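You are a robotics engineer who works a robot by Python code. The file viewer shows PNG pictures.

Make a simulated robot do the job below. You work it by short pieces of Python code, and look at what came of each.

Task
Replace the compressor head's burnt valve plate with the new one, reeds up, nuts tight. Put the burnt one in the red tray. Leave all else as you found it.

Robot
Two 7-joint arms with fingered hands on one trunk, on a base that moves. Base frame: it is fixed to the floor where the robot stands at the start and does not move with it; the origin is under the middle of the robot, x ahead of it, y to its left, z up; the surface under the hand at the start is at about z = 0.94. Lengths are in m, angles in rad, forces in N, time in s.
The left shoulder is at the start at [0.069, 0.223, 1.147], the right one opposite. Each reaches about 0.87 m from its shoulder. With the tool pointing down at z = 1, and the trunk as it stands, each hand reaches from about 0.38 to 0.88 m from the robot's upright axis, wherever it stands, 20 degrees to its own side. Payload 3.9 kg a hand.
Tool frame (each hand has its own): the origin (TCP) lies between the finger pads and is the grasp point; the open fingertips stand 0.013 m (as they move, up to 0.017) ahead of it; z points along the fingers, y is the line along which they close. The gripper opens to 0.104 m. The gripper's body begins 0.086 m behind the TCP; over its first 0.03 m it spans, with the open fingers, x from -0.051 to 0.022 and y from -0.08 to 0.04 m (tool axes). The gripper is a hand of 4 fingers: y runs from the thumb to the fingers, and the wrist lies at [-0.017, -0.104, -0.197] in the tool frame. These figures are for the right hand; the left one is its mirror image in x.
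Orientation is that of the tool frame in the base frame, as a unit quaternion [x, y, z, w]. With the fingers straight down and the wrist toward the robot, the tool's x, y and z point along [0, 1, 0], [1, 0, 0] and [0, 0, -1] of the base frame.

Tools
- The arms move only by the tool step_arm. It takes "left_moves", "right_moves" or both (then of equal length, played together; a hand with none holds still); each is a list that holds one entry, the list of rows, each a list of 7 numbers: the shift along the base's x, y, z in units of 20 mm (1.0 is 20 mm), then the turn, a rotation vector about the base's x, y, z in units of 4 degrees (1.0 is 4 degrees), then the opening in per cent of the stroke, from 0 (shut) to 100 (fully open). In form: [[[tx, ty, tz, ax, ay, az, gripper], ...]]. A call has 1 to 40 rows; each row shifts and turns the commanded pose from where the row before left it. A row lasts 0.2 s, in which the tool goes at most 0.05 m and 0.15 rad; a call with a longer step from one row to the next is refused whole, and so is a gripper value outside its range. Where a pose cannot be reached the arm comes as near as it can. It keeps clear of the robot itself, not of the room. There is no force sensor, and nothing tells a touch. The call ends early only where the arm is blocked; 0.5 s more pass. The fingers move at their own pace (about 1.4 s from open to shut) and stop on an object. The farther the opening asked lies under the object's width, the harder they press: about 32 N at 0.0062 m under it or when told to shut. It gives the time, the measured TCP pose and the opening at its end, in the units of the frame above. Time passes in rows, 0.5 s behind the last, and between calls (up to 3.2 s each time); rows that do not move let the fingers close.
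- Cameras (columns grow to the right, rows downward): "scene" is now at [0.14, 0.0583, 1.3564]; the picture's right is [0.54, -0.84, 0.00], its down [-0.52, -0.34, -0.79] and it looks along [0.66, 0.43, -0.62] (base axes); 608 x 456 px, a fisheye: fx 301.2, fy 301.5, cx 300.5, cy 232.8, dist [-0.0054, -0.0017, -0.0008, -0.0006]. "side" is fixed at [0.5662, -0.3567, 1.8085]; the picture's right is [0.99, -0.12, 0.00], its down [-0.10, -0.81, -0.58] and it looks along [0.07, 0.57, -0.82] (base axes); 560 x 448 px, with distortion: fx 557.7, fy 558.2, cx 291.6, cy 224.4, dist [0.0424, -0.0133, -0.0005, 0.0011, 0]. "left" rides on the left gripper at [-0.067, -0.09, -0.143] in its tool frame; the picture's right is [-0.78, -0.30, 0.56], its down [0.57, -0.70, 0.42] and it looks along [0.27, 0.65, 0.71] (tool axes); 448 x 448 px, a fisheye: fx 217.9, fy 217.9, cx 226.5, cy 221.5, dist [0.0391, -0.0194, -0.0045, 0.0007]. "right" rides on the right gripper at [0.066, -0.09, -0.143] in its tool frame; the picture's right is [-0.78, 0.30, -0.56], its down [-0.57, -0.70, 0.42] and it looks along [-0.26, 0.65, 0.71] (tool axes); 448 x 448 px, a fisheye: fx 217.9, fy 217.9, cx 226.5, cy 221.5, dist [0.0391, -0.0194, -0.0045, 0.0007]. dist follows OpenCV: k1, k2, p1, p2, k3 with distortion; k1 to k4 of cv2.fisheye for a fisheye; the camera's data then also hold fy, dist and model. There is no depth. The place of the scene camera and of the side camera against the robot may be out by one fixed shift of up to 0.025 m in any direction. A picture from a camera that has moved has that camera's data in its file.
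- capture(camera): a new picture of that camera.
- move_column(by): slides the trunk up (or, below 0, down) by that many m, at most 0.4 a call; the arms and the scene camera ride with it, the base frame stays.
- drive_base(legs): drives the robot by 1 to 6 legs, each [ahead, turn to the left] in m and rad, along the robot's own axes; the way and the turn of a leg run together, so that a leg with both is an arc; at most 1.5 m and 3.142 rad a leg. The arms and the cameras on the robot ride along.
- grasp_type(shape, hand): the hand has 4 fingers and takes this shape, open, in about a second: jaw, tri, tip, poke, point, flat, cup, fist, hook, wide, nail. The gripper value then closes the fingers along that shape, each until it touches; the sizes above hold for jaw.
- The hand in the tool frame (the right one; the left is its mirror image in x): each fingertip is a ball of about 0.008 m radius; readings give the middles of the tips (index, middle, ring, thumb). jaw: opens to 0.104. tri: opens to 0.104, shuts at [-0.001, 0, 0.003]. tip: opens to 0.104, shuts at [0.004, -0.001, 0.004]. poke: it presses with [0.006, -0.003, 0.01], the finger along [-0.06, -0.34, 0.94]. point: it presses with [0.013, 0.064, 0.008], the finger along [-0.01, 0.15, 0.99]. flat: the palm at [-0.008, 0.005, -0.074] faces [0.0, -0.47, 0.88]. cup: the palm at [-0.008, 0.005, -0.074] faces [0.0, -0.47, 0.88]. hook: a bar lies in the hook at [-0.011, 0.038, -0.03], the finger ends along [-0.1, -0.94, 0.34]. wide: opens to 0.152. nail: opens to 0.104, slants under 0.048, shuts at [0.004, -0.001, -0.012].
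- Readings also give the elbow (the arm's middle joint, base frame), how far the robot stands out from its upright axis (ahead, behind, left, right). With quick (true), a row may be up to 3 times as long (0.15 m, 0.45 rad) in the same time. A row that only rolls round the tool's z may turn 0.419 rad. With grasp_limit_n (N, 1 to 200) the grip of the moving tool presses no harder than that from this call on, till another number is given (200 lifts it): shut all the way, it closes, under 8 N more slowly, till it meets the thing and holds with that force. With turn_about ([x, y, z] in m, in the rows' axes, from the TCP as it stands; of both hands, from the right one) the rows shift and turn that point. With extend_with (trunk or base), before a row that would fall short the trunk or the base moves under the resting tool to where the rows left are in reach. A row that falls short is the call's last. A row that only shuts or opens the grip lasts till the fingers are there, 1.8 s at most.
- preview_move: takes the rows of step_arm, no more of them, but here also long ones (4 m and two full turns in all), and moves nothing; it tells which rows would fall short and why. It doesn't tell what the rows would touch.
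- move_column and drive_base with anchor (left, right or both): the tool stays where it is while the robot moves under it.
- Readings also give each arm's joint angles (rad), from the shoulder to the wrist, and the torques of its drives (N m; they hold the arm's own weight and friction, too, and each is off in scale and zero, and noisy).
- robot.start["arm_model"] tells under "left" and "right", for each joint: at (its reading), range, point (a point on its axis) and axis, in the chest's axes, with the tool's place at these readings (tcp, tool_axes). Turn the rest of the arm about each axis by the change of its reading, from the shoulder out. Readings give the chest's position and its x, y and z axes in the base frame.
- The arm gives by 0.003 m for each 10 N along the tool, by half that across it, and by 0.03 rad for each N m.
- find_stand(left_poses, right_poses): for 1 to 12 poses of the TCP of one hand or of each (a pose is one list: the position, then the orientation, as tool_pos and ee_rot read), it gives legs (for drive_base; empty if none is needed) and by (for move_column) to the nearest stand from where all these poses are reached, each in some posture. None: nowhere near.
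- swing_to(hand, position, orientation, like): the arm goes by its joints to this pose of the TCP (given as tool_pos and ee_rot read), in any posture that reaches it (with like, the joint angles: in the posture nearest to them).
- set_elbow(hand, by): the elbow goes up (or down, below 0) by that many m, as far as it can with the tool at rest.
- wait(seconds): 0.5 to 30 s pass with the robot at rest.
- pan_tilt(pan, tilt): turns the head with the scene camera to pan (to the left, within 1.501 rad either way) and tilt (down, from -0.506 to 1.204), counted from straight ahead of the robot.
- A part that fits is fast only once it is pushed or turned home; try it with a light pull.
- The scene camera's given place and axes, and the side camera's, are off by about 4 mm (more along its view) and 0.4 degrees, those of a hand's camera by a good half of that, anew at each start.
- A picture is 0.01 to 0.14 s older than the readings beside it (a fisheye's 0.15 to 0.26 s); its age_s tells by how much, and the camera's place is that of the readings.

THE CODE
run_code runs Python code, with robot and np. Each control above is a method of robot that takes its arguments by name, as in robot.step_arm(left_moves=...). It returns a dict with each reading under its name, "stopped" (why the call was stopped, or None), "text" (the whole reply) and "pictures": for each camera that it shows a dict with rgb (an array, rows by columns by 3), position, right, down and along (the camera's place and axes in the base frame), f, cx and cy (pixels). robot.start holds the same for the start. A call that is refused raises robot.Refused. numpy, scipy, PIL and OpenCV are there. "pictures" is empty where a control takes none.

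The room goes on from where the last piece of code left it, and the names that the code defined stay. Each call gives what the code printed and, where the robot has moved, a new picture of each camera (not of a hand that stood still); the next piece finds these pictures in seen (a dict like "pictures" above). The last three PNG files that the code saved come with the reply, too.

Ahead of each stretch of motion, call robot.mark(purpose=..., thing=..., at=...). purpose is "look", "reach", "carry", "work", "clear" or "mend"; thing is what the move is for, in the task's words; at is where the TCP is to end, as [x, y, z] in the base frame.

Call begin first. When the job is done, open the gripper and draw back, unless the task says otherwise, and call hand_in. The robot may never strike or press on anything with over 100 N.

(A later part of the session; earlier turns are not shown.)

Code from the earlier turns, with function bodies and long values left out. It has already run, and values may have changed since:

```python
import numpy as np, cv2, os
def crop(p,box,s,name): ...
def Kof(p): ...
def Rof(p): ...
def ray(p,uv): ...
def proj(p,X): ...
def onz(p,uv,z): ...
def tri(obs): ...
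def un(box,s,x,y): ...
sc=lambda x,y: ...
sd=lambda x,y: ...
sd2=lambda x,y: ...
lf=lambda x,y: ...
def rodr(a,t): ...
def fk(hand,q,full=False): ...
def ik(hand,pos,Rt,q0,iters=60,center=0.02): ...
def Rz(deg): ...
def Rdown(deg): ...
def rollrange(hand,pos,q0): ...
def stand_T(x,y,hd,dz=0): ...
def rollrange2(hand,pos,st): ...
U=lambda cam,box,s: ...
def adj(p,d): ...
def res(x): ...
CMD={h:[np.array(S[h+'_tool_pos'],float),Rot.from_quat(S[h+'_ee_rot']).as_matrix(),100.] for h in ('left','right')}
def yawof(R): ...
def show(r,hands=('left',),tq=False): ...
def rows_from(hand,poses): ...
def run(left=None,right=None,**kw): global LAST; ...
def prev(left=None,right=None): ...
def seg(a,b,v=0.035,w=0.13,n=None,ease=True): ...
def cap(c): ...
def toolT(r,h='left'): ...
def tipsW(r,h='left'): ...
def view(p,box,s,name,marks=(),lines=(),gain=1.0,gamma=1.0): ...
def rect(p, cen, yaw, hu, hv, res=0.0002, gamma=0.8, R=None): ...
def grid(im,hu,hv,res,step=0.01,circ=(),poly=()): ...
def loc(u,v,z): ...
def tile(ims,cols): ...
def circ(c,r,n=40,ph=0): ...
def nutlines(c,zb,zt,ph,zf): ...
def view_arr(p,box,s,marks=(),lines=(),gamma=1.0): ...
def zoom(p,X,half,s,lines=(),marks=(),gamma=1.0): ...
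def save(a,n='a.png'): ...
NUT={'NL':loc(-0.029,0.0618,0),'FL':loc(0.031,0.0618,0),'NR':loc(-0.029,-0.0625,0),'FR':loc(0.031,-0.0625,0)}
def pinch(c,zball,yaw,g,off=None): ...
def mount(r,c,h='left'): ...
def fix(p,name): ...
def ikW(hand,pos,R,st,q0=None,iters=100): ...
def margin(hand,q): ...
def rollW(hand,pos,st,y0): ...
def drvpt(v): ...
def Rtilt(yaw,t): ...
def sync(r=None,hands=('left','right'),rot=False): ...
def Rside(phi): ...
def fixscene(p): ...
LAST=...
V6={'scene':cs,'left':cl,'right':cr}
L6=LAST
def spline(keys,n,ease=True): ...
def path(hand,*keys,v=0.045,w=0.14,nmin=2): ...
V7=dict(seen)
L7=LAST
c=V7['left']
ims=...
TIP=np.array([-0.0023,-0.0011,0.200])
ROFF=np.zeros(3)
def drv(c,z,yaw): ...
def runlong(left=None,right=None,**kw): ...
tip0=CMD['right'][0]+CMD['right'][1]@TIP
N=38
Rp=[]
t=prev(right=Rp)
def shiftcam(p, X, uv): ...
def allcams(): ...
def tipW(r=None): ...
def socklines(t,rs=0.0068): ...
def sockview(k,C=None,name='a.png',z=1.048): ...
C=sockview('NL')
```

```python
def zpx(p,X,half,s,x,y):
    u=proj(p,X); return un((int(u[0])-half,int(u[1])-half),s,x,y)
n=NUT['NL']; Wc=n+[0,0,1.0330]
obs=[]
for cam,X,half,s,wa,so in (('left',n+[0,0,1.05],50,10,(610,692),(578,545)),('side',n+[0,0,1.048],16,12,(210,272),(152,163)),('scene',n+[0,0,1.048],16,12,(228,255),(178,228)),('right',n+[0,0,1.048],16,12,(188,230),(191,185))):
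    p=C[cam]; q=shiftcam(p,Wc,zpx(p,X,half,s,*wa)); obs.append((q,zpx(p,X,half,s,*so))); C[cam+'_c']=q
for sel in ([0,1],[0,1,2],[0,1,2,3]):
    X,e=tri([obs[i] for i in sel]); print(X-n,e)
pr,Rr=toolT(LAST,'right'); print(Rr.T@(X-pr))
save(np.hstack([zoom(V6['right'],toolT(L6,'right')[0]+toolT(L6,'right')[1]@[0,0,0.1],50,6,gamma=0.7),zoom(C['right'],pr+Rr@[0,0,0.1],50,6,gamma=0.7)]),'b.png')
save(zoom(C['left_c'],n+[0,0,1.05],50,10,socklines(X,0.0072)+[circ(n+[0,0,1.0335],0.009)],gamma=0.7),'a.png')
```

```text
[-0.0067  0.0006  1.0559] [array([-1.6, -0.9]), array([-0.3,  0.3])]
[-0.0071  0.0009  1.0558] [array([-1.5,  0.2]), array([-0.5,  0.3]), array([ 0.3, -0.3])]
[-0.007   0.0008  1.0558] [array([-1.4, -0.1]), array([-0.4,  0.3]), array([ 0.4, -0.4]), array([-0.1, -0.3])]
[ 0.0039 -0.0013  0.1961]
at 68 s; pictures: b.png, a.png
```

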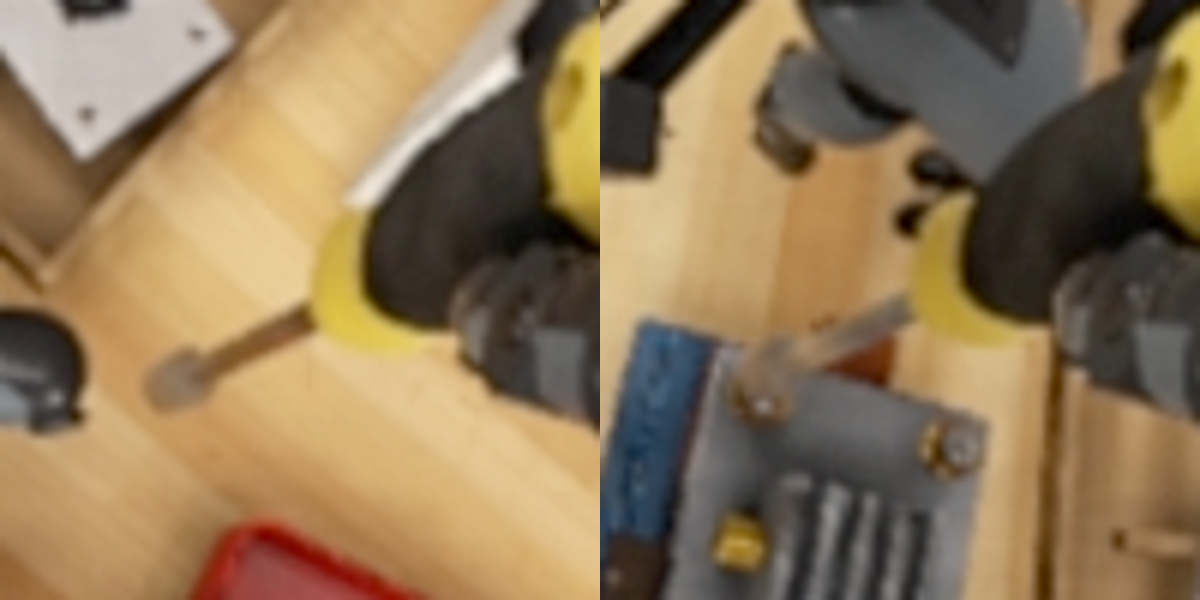

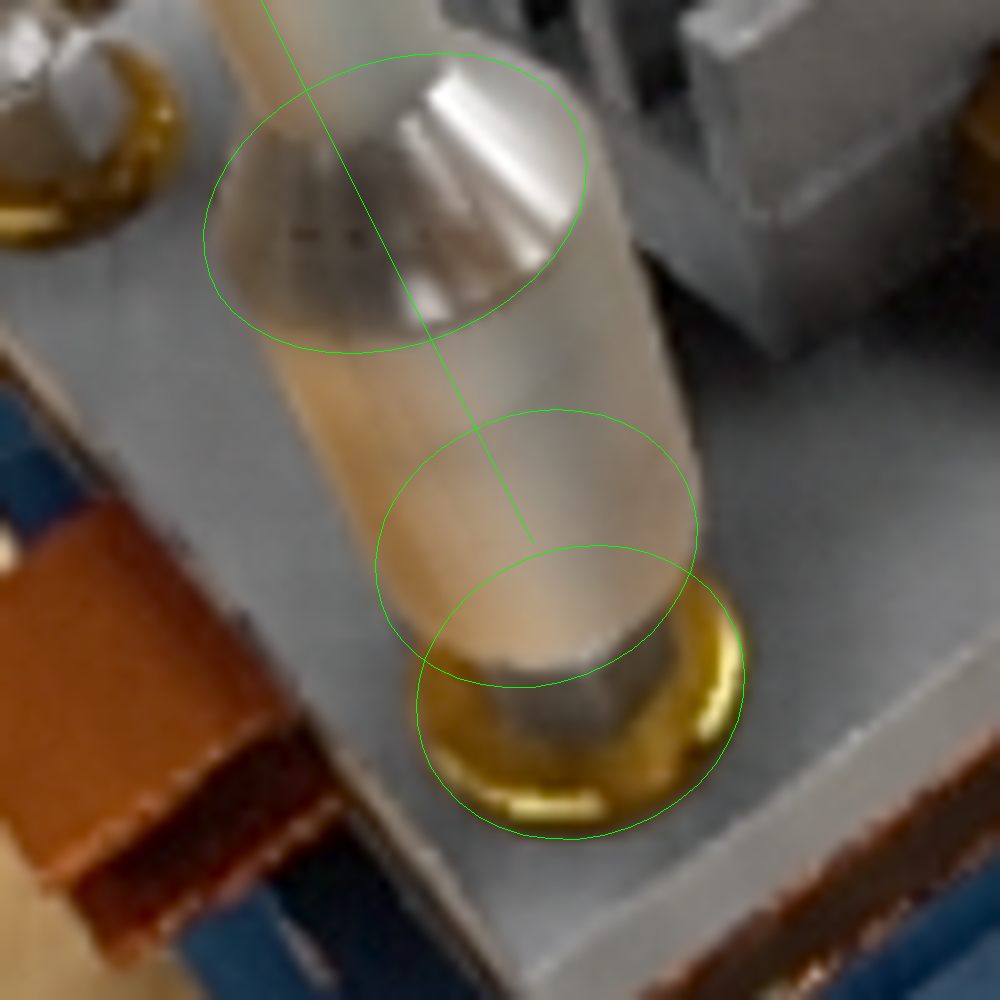

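```python
TIP=np.array([0.0039,-0.0012,0.196])
CMD['right'][0]=toolT(LAST,'right')[0]
Rp=seg(CMD['right'],drv(n,1.047,-275),n=3)
r=run(right=Rp+[Rp[-1]]); show(r,('right',),tq=True); print(tipW()-n)
def refcams(C,k):
    return C
C=sockview('NL')
save(np.hstack([zoom(C['left'],n+[0,0,1.05],50,7,gamma=0.7)]),'b.png')
```

```text
right pos [0.508  0.3994 1.2442] err mm [-0.2 -0.5  1.2] yaw 85.1 rot err [0.   0.11 0.07] w 0.0214 t 68.9 stop None
   q [2.618, 0.745, -2.316, 2.126, -0.072, 0.213, 2.487] tq [12.24, 6.1, 3.83, -6.87, 0.7, -0.64, 0.11] tips [[0.0084, 0.0187, 0.0035], [-0.0113, 0.019, 0.0037], [-0.0303, -0.0058, -0.0648], [-0.0011, -0.0216, 0.0022]]
[-0.0006 -0.0004  1.0482]
at 69 s; pictures: scene, right, side, a.png, b.png
```

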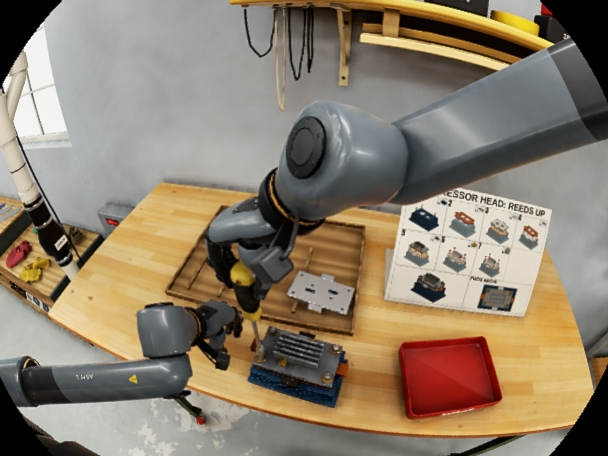

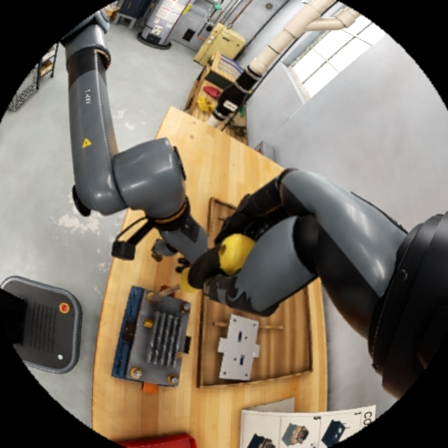

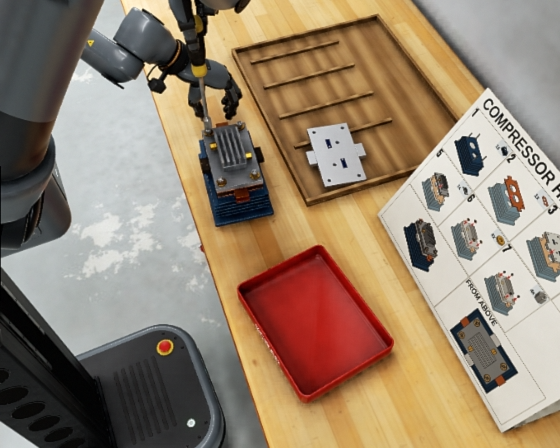

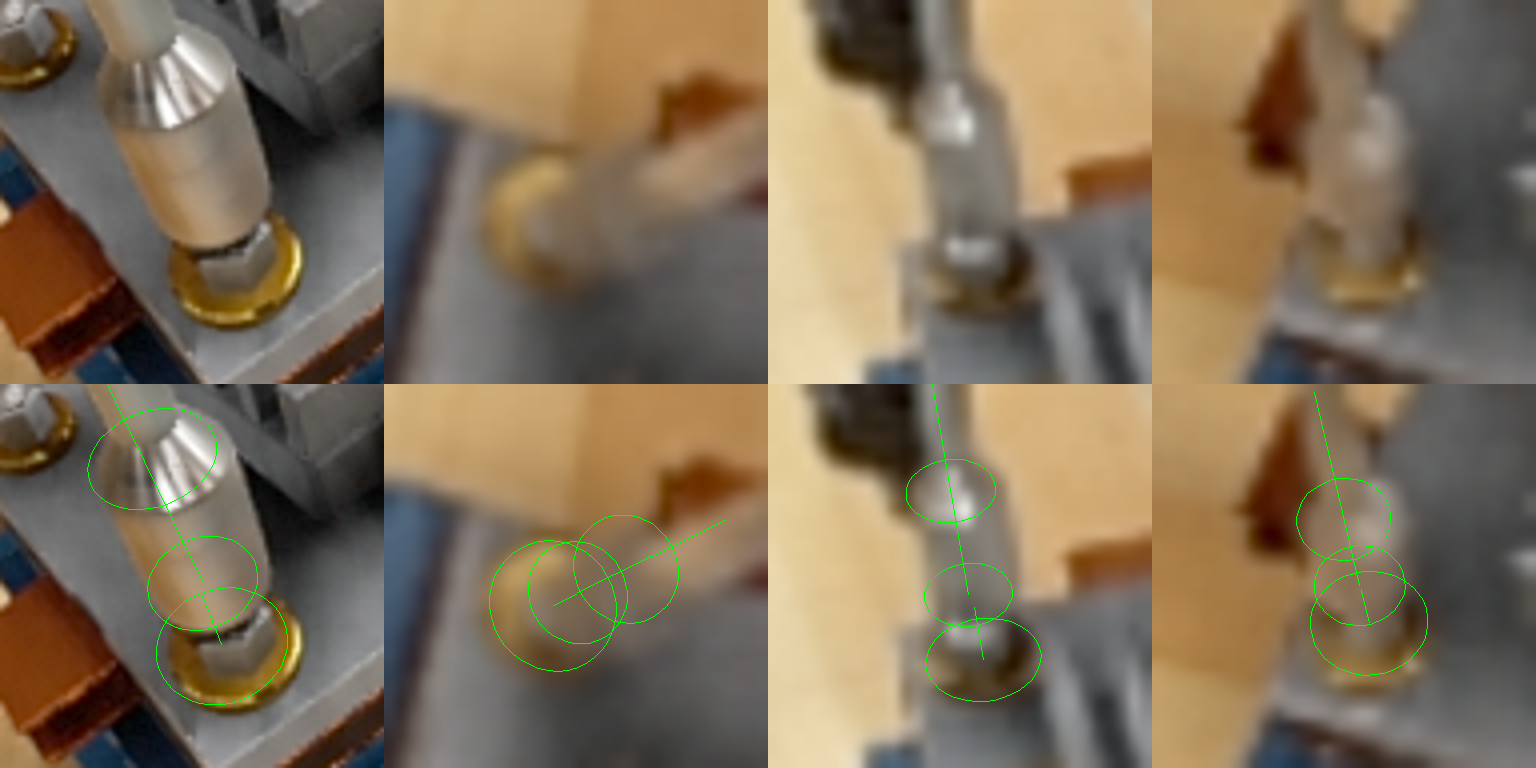

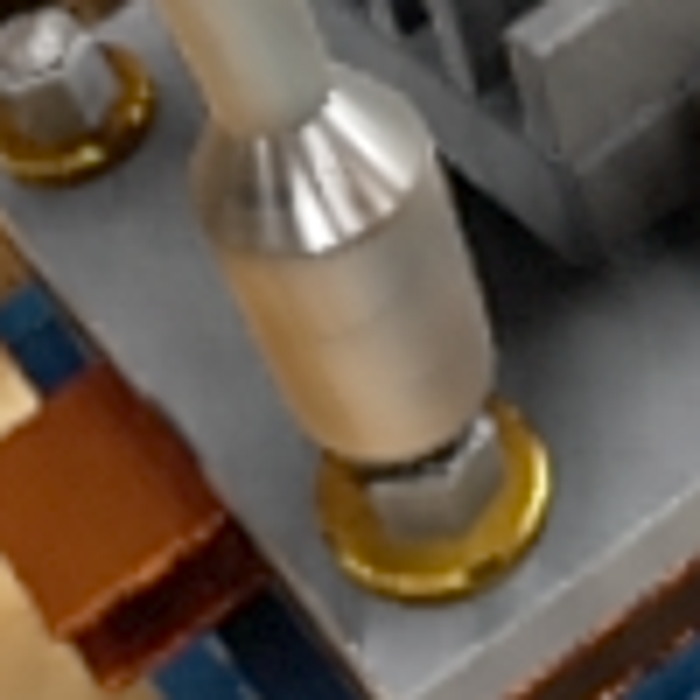

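```python
robot.mark(purpose='work',thing='near left nut',at=list(drv(n,1.035,-215)[0]))
Rp=[drv(n,1.043,-275),drv(n,1.0395,-275)]+[drv(n,1.0385,-275+7.5*i) for i in range(1,9)]
r=run(right=Rp); show(r,('right',),tq=True); print(tipW()-n)
C=sockview('NL')
```

```text
right pos [0.5048 0.4039 1.24  ] err mm [-0.6  1.   5.5] yaw 145.0 rot err [0.2  0.11 0.03] w 0.0174 t 71.4 stop None
   q [2.122, 0.698, -1.95, 1.698, -0.208, 0.93, 1.63] tq [13.17, 3.7, 4.31, -4.64, 0.09, -0.01, -0.05] tips [[0.0077, 0.0178, 0.0045], [-0.0108, 0.0171, 0.004], [-0.0303, -0.0058, -0.0648], [-0.0005, -0.0201, 0.0025]]
[-0.001   0.0017  1.044 ]
at 71 s; pictures: scene, right, side, a.png
```

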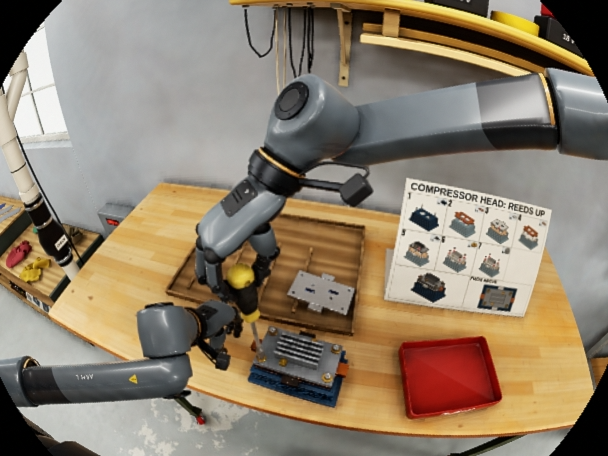

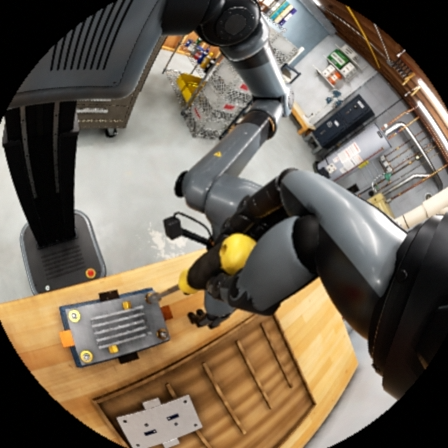

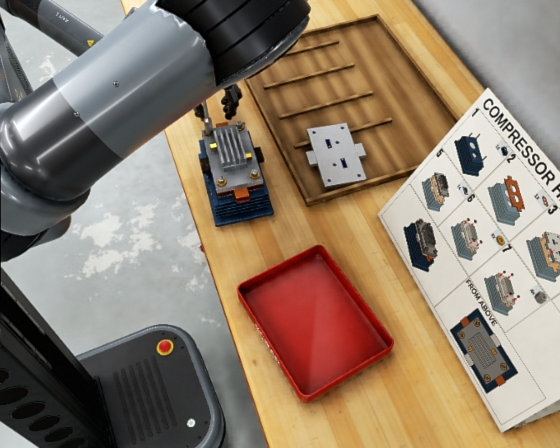

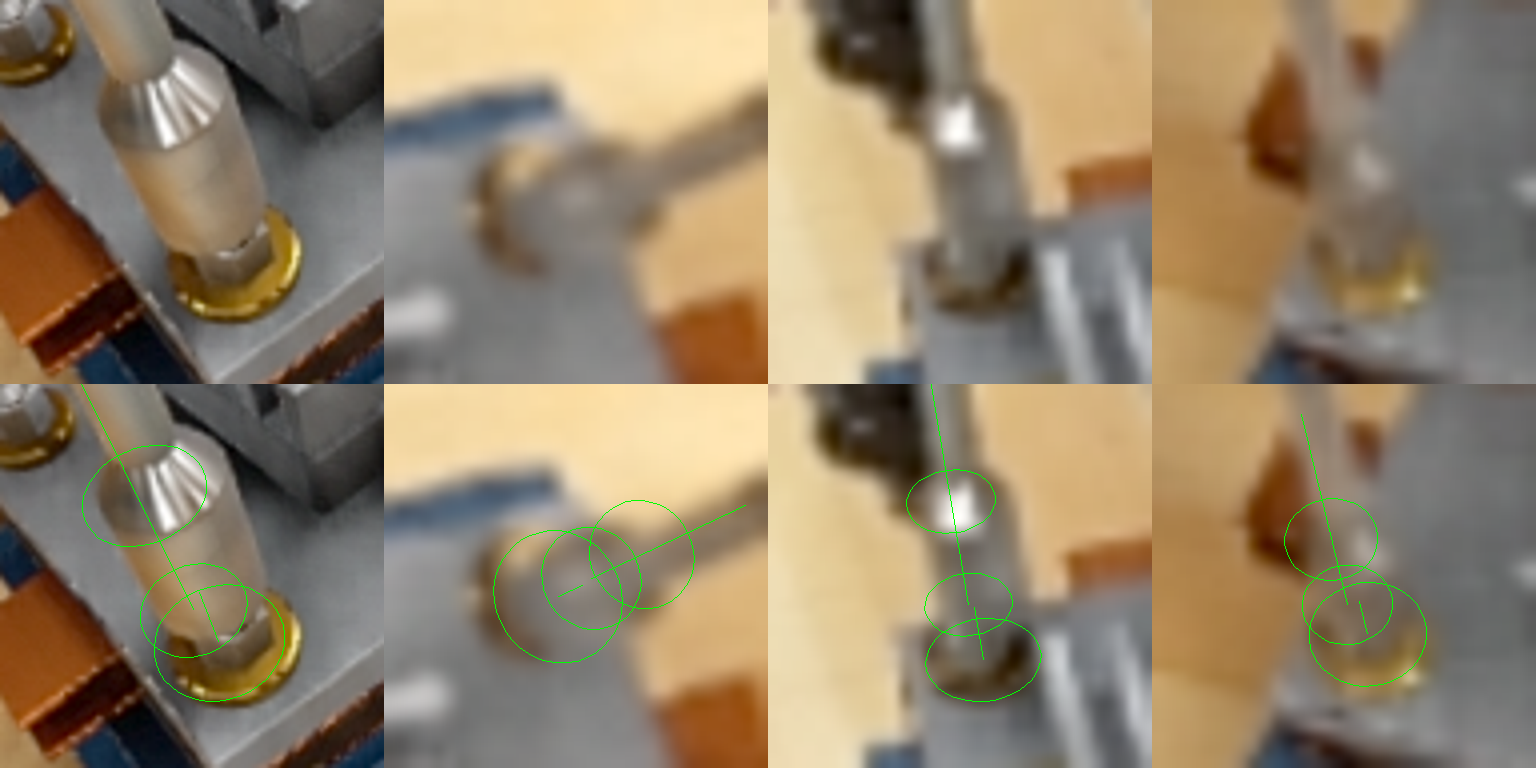

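```python
def refleft(p,k='NL',z=1.0330):
    # find the washer's outline and turn the camera so that the model falls on it
    n=NUT[k]; best=None
    hsv=cv2.cvtColor(p['rgb'],cv2.COLOR_RGB2HSV).astype(np.float32)
    return p
pr,Rr=toolT(LAST,'right')
save(np.hstack([zoom(V6['right'],toolT(L6,'right')[0]+toolT(L6,'right')[1]@[0,0,0.02],80,4,gamma=0.6),zoom(C['right'],pr+Rr@[0,0,0.02],80,4,gamma=0.6)]),'b.png')
q=C['left']
save(zoom(q,n+[0,0,1.045],40,13,gamma=0.7),'a.png')
view(C['scene'],(180,200,300,370),6,'c.png',gamma=0.6,marks=[tipsW(LAST,'right')],lines=[np.array([pr+Rr@[0,0,z] for z in(-0.03,0.196)])])
```

```text
at 71 s; pictures: b.png, a.png, c.png
```

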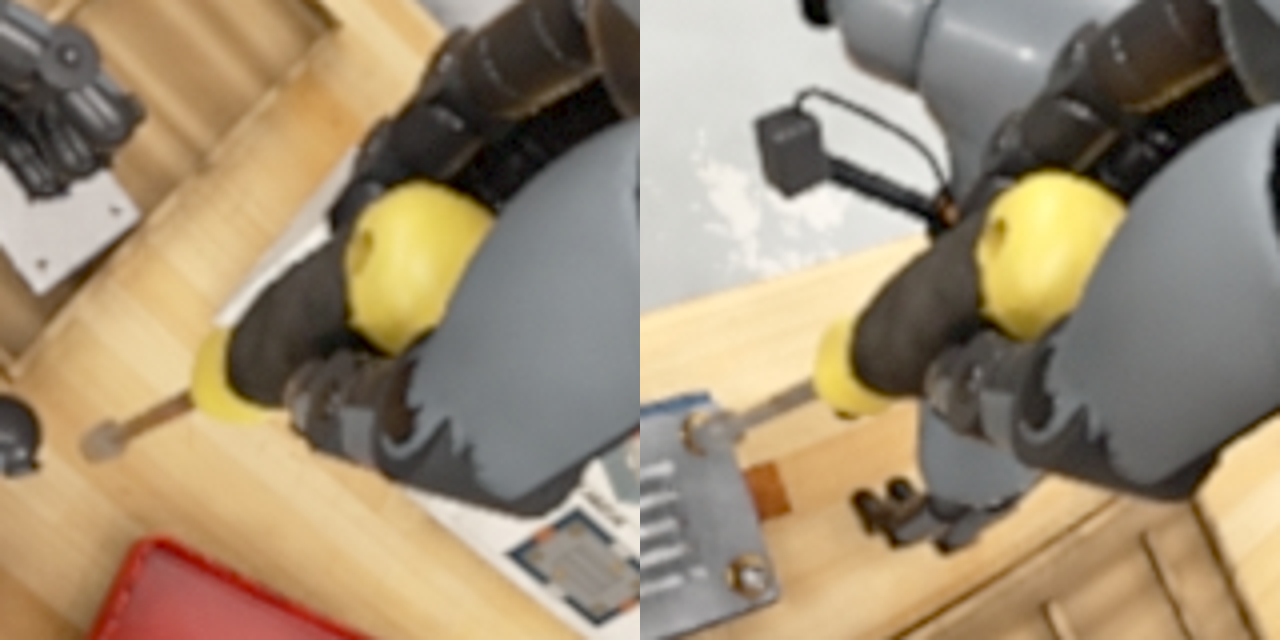

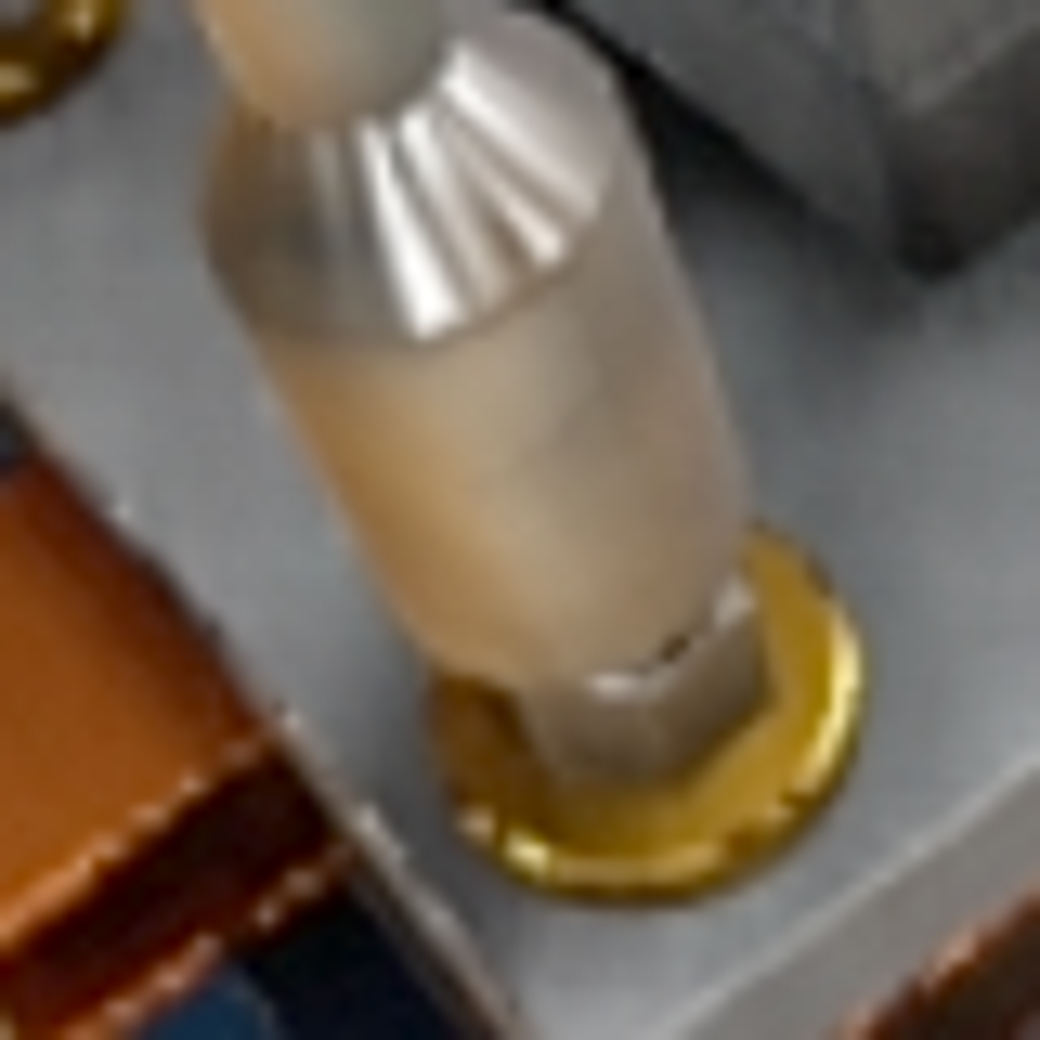

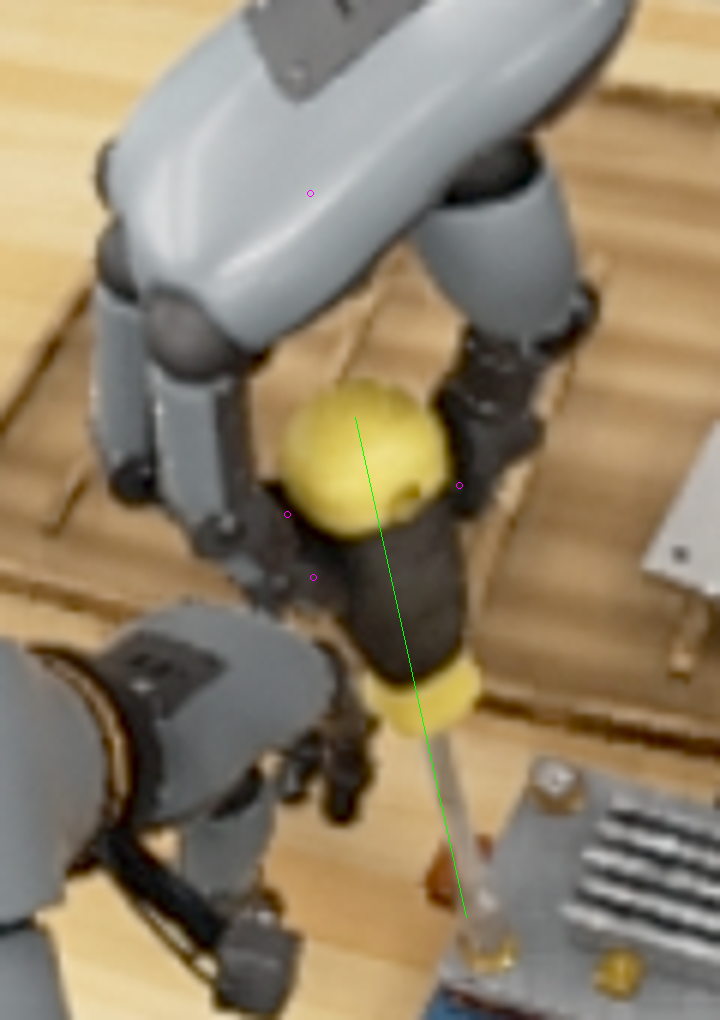

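```python
def raycyl(p,uv,o,a,rad):
    d=ray(p,uv); c0=np.array(p['position'])-o; dp=d-(d@a)*a; cp=c0-(c0@a)*a
    A=dp@dp;B=2*dp@cp;Cc=cp@cp-rad**2; disc=max(B*B-4*A*Cc,0); t=(-B-np.sqrt(disc))/(2*A); return p['position']+t*d
def holedir(p,uv,r,cappx=None):
    pr,Rr=toolT(r,'right'); o=pr+Rr@[0,0,-0.02]
    if cappx is not None: p=shiftcam(p,o,cappx)
    X=Rr.T@(raycyl(p,uv,o,Rr[:,2],0.015)-pr); return np.round(X,4),np.degrees(np.arctan2(X[1],X[0]))
print(holedir(C['scene'],un((180,200),6,405,495),LAST,un((180,200),6,365,457)))
print(holedir(V6['left'],un((110,130),4,777,446),L6,un((110,130),4,803,452)))
# nut phase from the earlier close picture
c7=V7['left']; q7=shiftcam(c7,n+[0,0,1.0330],zpx(c7,n+[0,0,1.037],25,11,327,338))
for px in ((235,318),(350,315),(415,228),(198,240)):
    X=onz(q7,zpx(c7,n+[0,0,1.037],25,11,*px),1.0418)-n; print(X,np.hypot(*X[:2]),np.degrees(np.arctan2(X[1],X[0]))%60)
for px in ((250,405),(372,405),(438,322)):
    X=onz(q7,zpx(c7,n+[0,0,1.037],25,11,*px),1.034)-n; print(X,np.hypot(*X[:2]),np.degrees(np.arctan2(X[1],X[0]))%60)
save(np.hstack([view_arr(V6['right'],(140,215,280,335),5,gamma=0.6),view_arr(C['right'],(140,215,280,335),5,gamma=0.6)]),'b.png')
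```

```text
(array([ 0.0146, -0.0035, -0.0214]), np.float64(-13.51769064060451))
(array([ 0.014 , -0.0053, -0.0164]), np.float64(-20.520857558456758))
[-0.0024  0.004   1.0418] 0.004716864771580095 1.0246453397061117
[-0.0052 -0.0005  1.0418] 0.005232544358959504 5.387262828992647
[-0.0028 -0.0051  1.0418] 0.0058500496184998 0.9645641921104442
[0.0023 0.0037 1.0418] 0.004353084384532285 57.67363055290315
[-0.0019  0.005   1.034 ] 0.005307860705795983 50.938131849939694
[-0.0051 -0.0001  1.034 ] 0.005084631238317654 1.1846752674703964
[-0.0028 -0.0049  1.034 ] 0.00564946514846736 59.9766163435508
at 71 s; pictures: b.png
```

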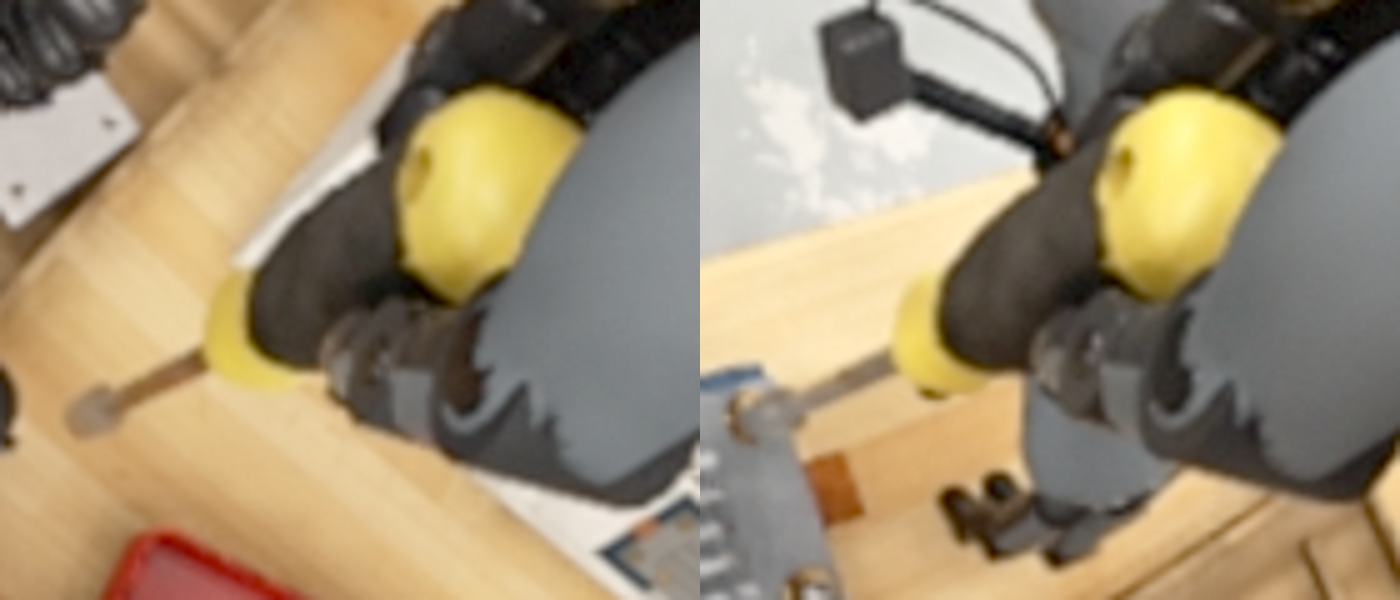

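```python
def presync(h):
    p,R=toolT(LAST,h); d=CMD[h][0]-p; L=np.linalg.norm(d)
    if L>0.003: CMD[h][0]=p+d*0.003/L
presync('right')
Rp=[drv(n,1.047,-215),drv(n,1.047,-221),drv(n,1.047,-227),drv(n,1.047,-227)]
r=run(right=Rp); show(r,('right',),tq=True); print(tipW()-n)
def washer_fit(p,k,z=1.0330,zr=None):
    # turn the camera so that the washer's lower outline matches (yellow mask)
    return p
C=sockview('NL')
save(zoom(C['left'],n+[0,0,1.045],40,13,gamma=0.7),'b.png')
save(np.hstack([view_arr(V6['right'],(140,215,280,335),5,gamma=0.6),view_arr(C['right'],(140,215,280,335),5,gamma=0.6)]),'c.png')
```

```text
right pos [0.5064 0.4023 1.241 ] err mm [ 0.2 -0.2 -2. ] yaw 132.9 rot err [ 0.02  0.26 -0.08] w 0.0169 t 72.4 stop None
   q [2.168, 0.757, -1.99, 1.794, -0.202, 0.782, 1.792] tq [15.71, 6.09, 6.53, -5.44, 1.0, -0.16, 0.08] tips [[0.0077, 0.0178, 0.0045], [-0.0108, 0.0171, 0.004], [-0.0303, -0.0058, -0.0648], [-0.0009, -0.019, 0.0021]]
[-0.0007 -0.0002  1.045 ]
at 72 s; pictures: scene, right, side, a.png, b.png, c.png
```

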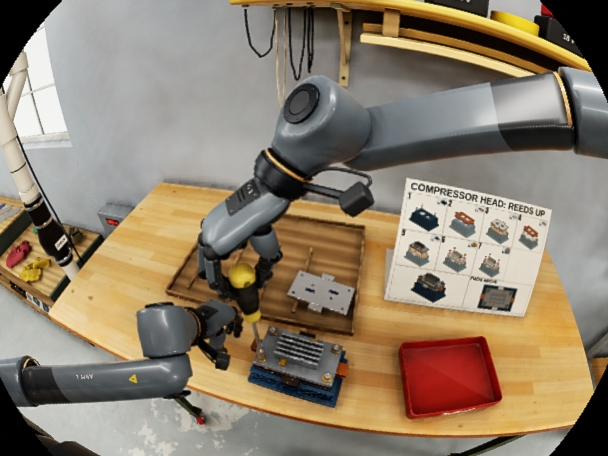

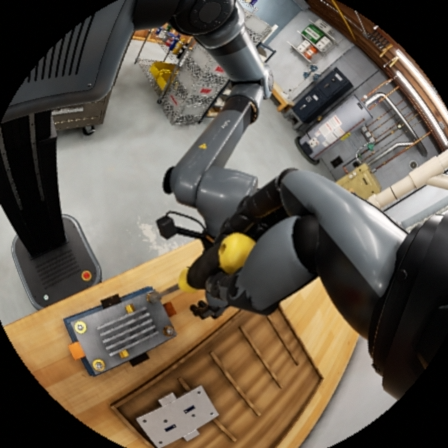

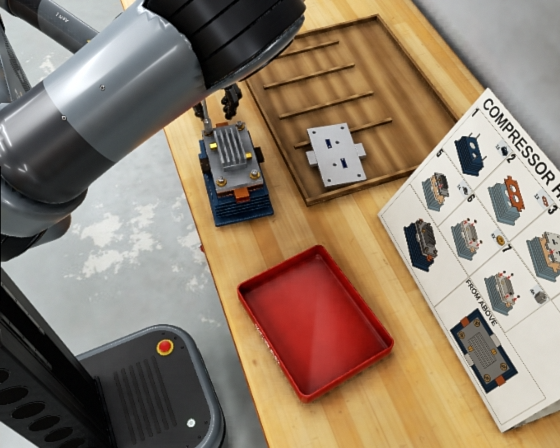

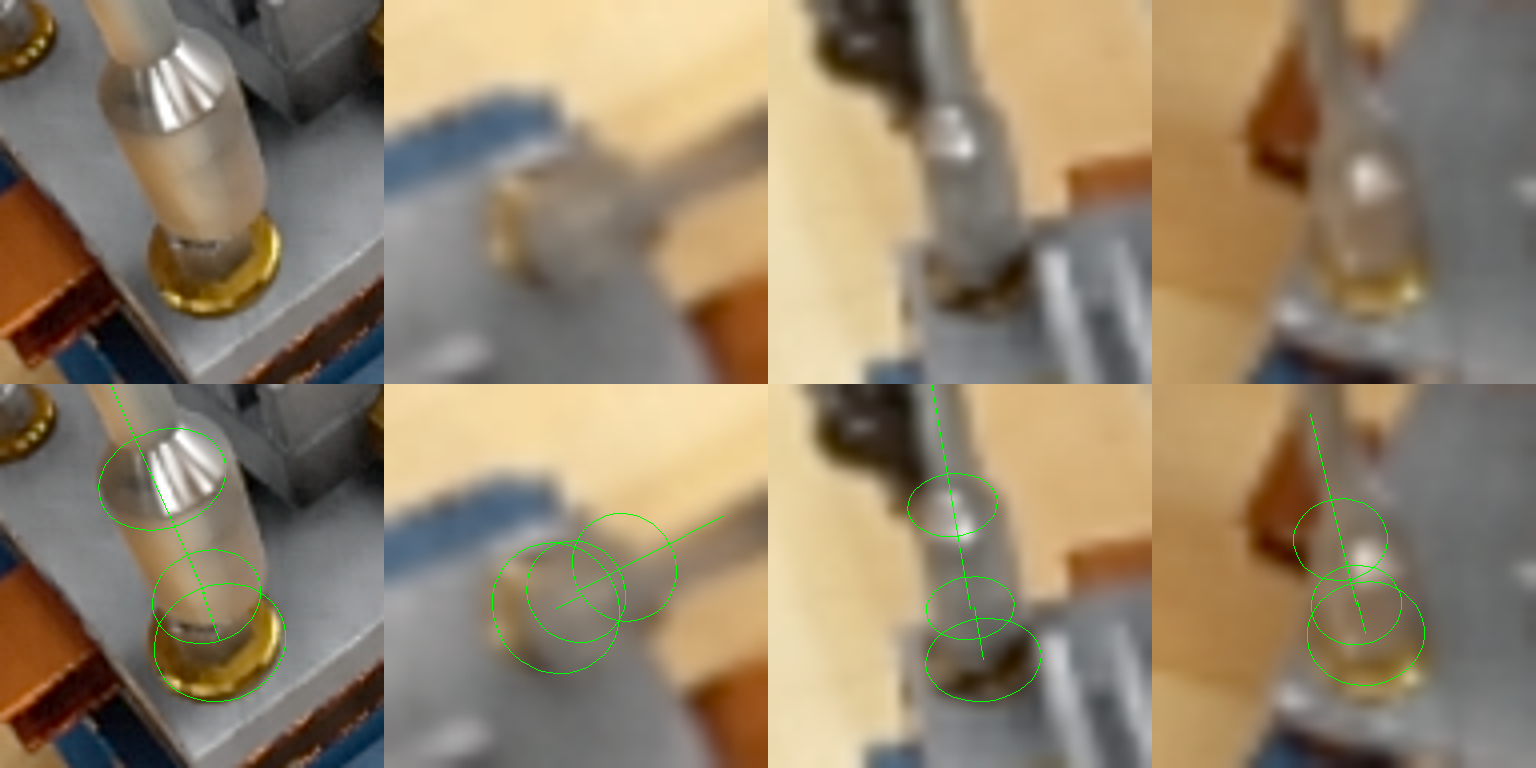

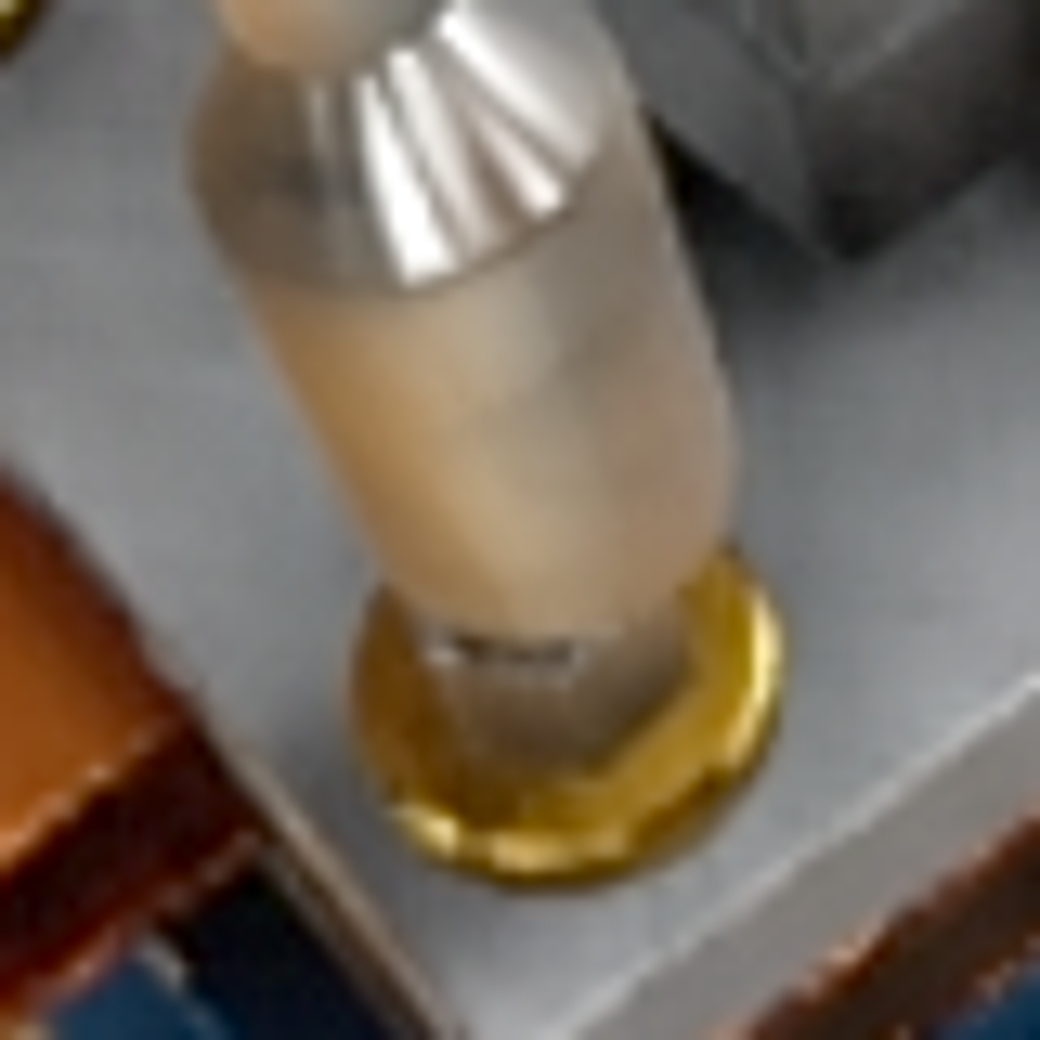

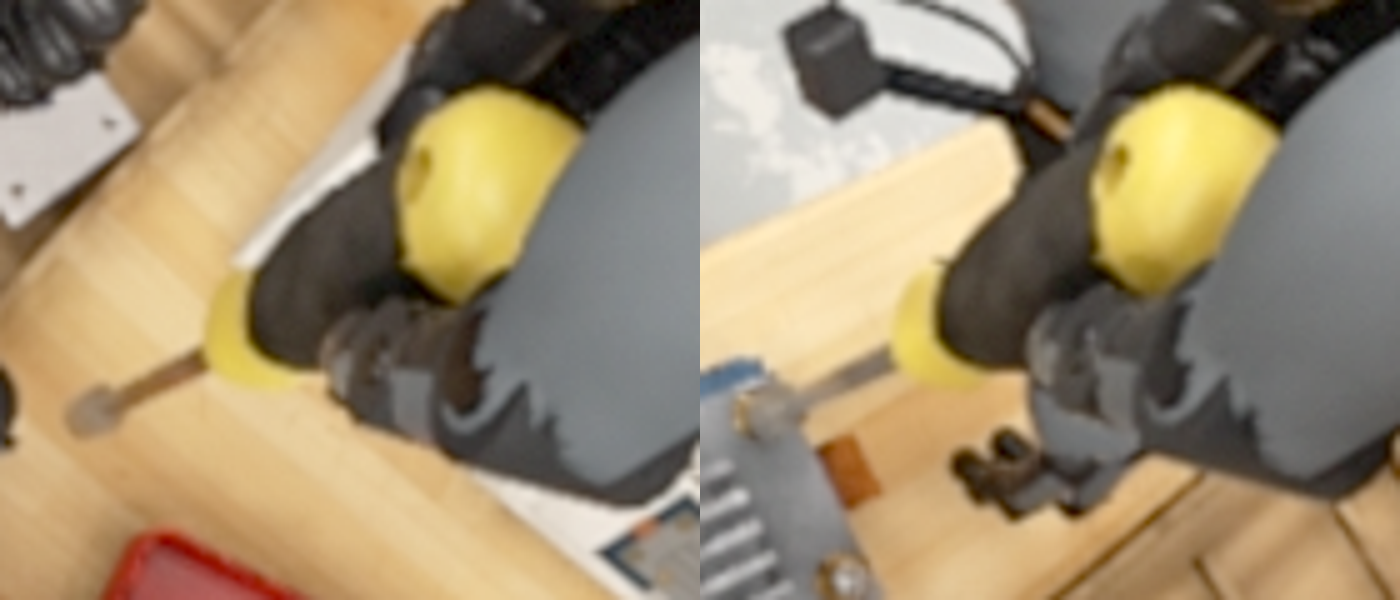

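```python
from scipy.ndimage import map_coordinates, gaussian_filter
from scipy.optimize import minimize
ZF=1.0315; ZW=1.034; ZN=1.042; RS=0.007
def samp(img,uv):
    if img.ndim==2: return map_coordinates(img,[uv[...,1],uv[...,0]],order=1,mode='nearest')
    return np.stack([samp(img[...,i],uv) for i in range(img.shape[2])],-1)
def yellow(p):
    a=p['rgb'].astype(float); return np.clip((a[...,0]-a[...,2])/(a.sum(2)+30),0,0.3)
def washer_shift(p,n,rng=5,span=100,zf=None):
    zf=ZF if zf is None else zf
    Y=yellow(p); d=p['position']-n; a0=np.arctan2(d[1],d[0]); a=a0+np.radians(np.linspace(-span,span,41))
    zz=np.where(np.abs(a-a0)<np.pi/2,zf+0.0004,zf+0.002)
    e=np.c_[np.cos(a),np.sin(a),0*a]; u0=proj(p,n+e*0.009+np.c_[0*a,0*a,zz]); u1=proj(p,n+e*0.0095+np.c_[0*a,0*a,zz]); nr=u1-u0; nr/=np.linalg.norm(nr,axis=1,keepdims=True)
    f=lambda s:-np.mean(samp(Y,u0+s-0.9*nr)-samp(Y,u0+s+0.9*nr))
    g=[(f(np.array([i,j])),i,j) for i in np.arange(-rng,rng+.1,.5) for j in np.arange(-rng,rng+.1,.5)]
    b=min(g); o=minimize(f,[b[1],b[2]],method='Nelder-Mead',options=dict(initial_simplex=np.array([[0,0],[.3,0],[0,.3]])+b[1:],xatol=.02)); return o.x,-o.fun
def refcam(p,k,**kw):
    n=NUT[k]; s,sc=washer_shift(p,n,**kw); X=n+[0,0,ZF]; return shiftcam(p,X,proj(p,X)+s)
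def sock_edges(p,t,ax=np.array([0,0,1.])):
    d=p['position']-t; a0=np.arctan2(d[1],d[0]); da=np.arccos(RS/np.hypot(d[0],d[1])); U=[];N=[];Wt=[]
    def add(X,X2,w):
        u=proj(p,X); v=proj(p,X2)-u; U.append(u); N.append(v/np.linalg.norm(v,axis=1,keepdims=True)); Wt.append(np.full(len(u),w))
    h=np.linspace(0.002,0.020,14)[:,None]*ax
    for sg in (-1,1):
        e=np.array([np.cos(a0+sg*da),np.sin(a0+sg*da),0]); add(t+h+e*RS,t+h+e*(RS+3e-4),1.0)
    a=a0+np.radians(np.linspace(-65,65,17)); e=np.c_[np.cos(a),np.sin(a),0*a]
    add(t+e*RS+ax*SH,t+e*(RS+3e-4)+ax*SH,1.0)
    add(t+e*(RS-3e-4),t+e*RS,0.5)
    return np.vstack(U),np.vstack(N),np.concatenate(Wt)
SH=0.0215
def sock_score(p,I,t):
    U,N,Wt=sock_edges(p,t); g=np.linalg.norm(samp(I,U+0.8*N)-samp(I,U-0.8*N),axis=1); return np.sum(Wt*np.sqrt(g+4))/Wt.sum()
def sock_fit(p,t0,rng=0.004,freez=False):
    a=p['rgb'].astype(float)**0.7*5.3; m=a.mean(2,keepdims=True); I=m+(a-m)*2.5
    g=[(-sock_score(p,I,t0+[i,j,0]),i,j) for i in np.arange(-rng,rng+1e-6,0.0005) for j in np.arange(-rng,rng+1e-6,0.0005)]
    b=min(g); x0=np.array([b[1],b[2],0])*1e3
    f=lambda x:-sock_score(p,I,t0+np.array([x[0],x[1],x[2] if freez else 0])*1e-3)
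    o=minimize(f,x0,method='Nelder-Mead',options=dict(initial_simplex=x0+np.r_[np.zeros((1,3)),0.4*np.eye(3)],xatol=.02,fatol=1e-3))
    return t0+np.array([o.x[0],o.x[1],o.x[2] if freez else 0])*1e-3,-o.fun
def socklines(t,rs=RS): return [circ(t,rs),circ(t+[0,0,SH],rs)]
q=refcam(C['left'],'NL')
t,s=sock_fit(q,tipW()); print(t-n,s)
t2,s=sock_fit(q,tipW(),freez=True); print(t2-n,s)
save(np.hstack([zoom(q,n+[0,0,1.048],45,7,socklines(t)+[circ(n+[0,0,ZF],0.009),circ(n+[0,0,ZW],0.0052,6,0),circ(n+[0,0,ZN],0.0052,6,0)],gamma=0.7),zoom(q,n+[0,0,1.048],45,7,socklines(t2),gamma=0.7)]),'a.png')
```

```text
[ 0.0005 -0.0022  1.045 ] 7.309947892931922
[-0.0022 -0.0014  1.0486] 8.093735819113377
at 72 s; pictures: a.png
```

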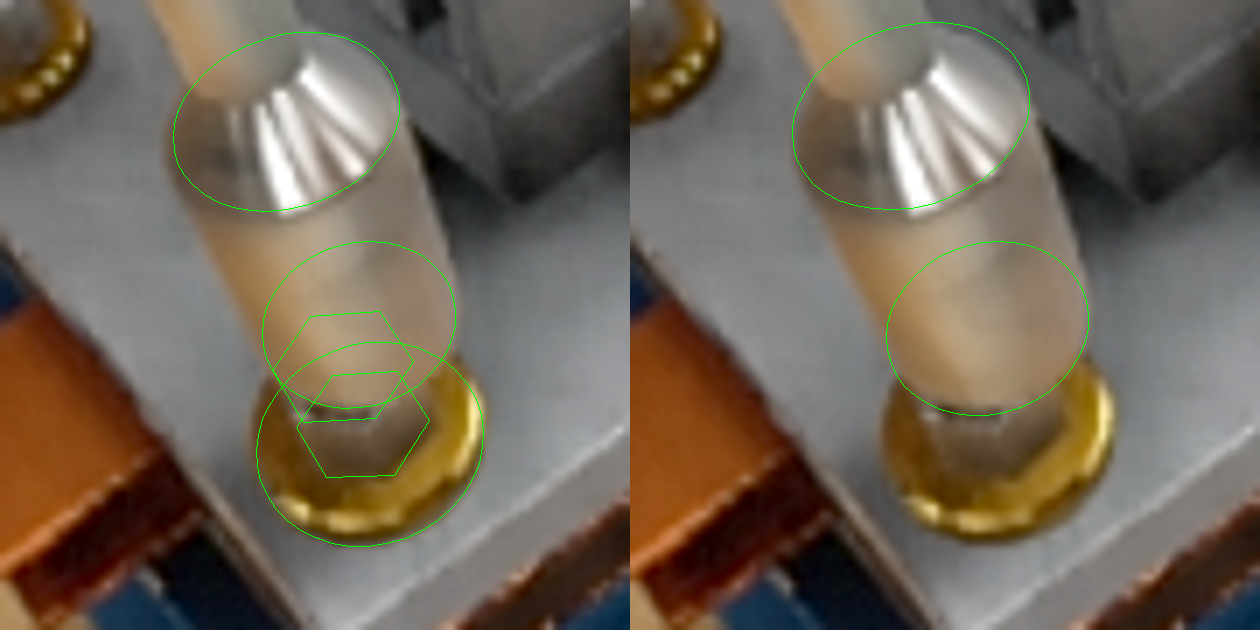

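```python
RS=0.0072; SH=0.021
def rel(h,d,dyaw=0,g=None,base=None):
    p,R,g0=CMD[h] if base is None else base
    return (p+np.array(d,float),Rz(dyaw)@R,g0 if g is None else g)
d=np.array([-0.0004,0.0021,0])
Rp=[rel('right',d),rel('right',d),rel('right',d+[0,0,-0.003]),rel('right',d+[0,0,-0.006])]
r=run(right=Rp); show(r,('right',),tq=True); print(tipW()-n)
def leftsock(k,name='a.png',z=None,show_=True):
    n=NUT[k]; q=refcam(cap('left'),k); t0=tipW()
    if z is not None: t0[2]=z
    t,s=sock_fit(q,t0); 
    if show_: save(np.hstack([zoom(q,n+[0,0,1.046],42,7,gamma=0.7),zoom(q,n+[0,0,1.046],42,7,socklines(t)+[circ(n+[0,0,ZF],0.009),circ(n+[0,0,ZW],0.0052,6,0)],gamma=0.7)]),name)
    print('socket - nut mm',np.round((t-n)[:2]*1e3,2),'z',round(t[2],4),'score',round(s,2)); return t-n,q
o,q=leftsock('NL')
```

```text
right pos [0.5065 0.4053 1.2402] err mm [0.7 0.7 3.2] yaw 133.0 rot err [ 0.06  0.15 -0.04] w 0.0169 t 73.5 stop None
   q [2.166, 0.747, -1.988, 1.787, -0.202, 0.775, 1.792] tq [12.18, 2.74, 3.38, -3.23, -0.24, -0.06, 0.01] tips [[0.0077, 0.0178, 0.0045], [-0.0108, 0.0171, 0.004], [-0.0303, -0.0058, -0.0648], [-0.0009, -0.019, 0.0021]]
[-0.0002  0.003   1.0442]
socket - nut mm [-1.74 -1.13] z 1.0442 score 6.84
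at 74 s; pictures: scene, right, side, a.png
```

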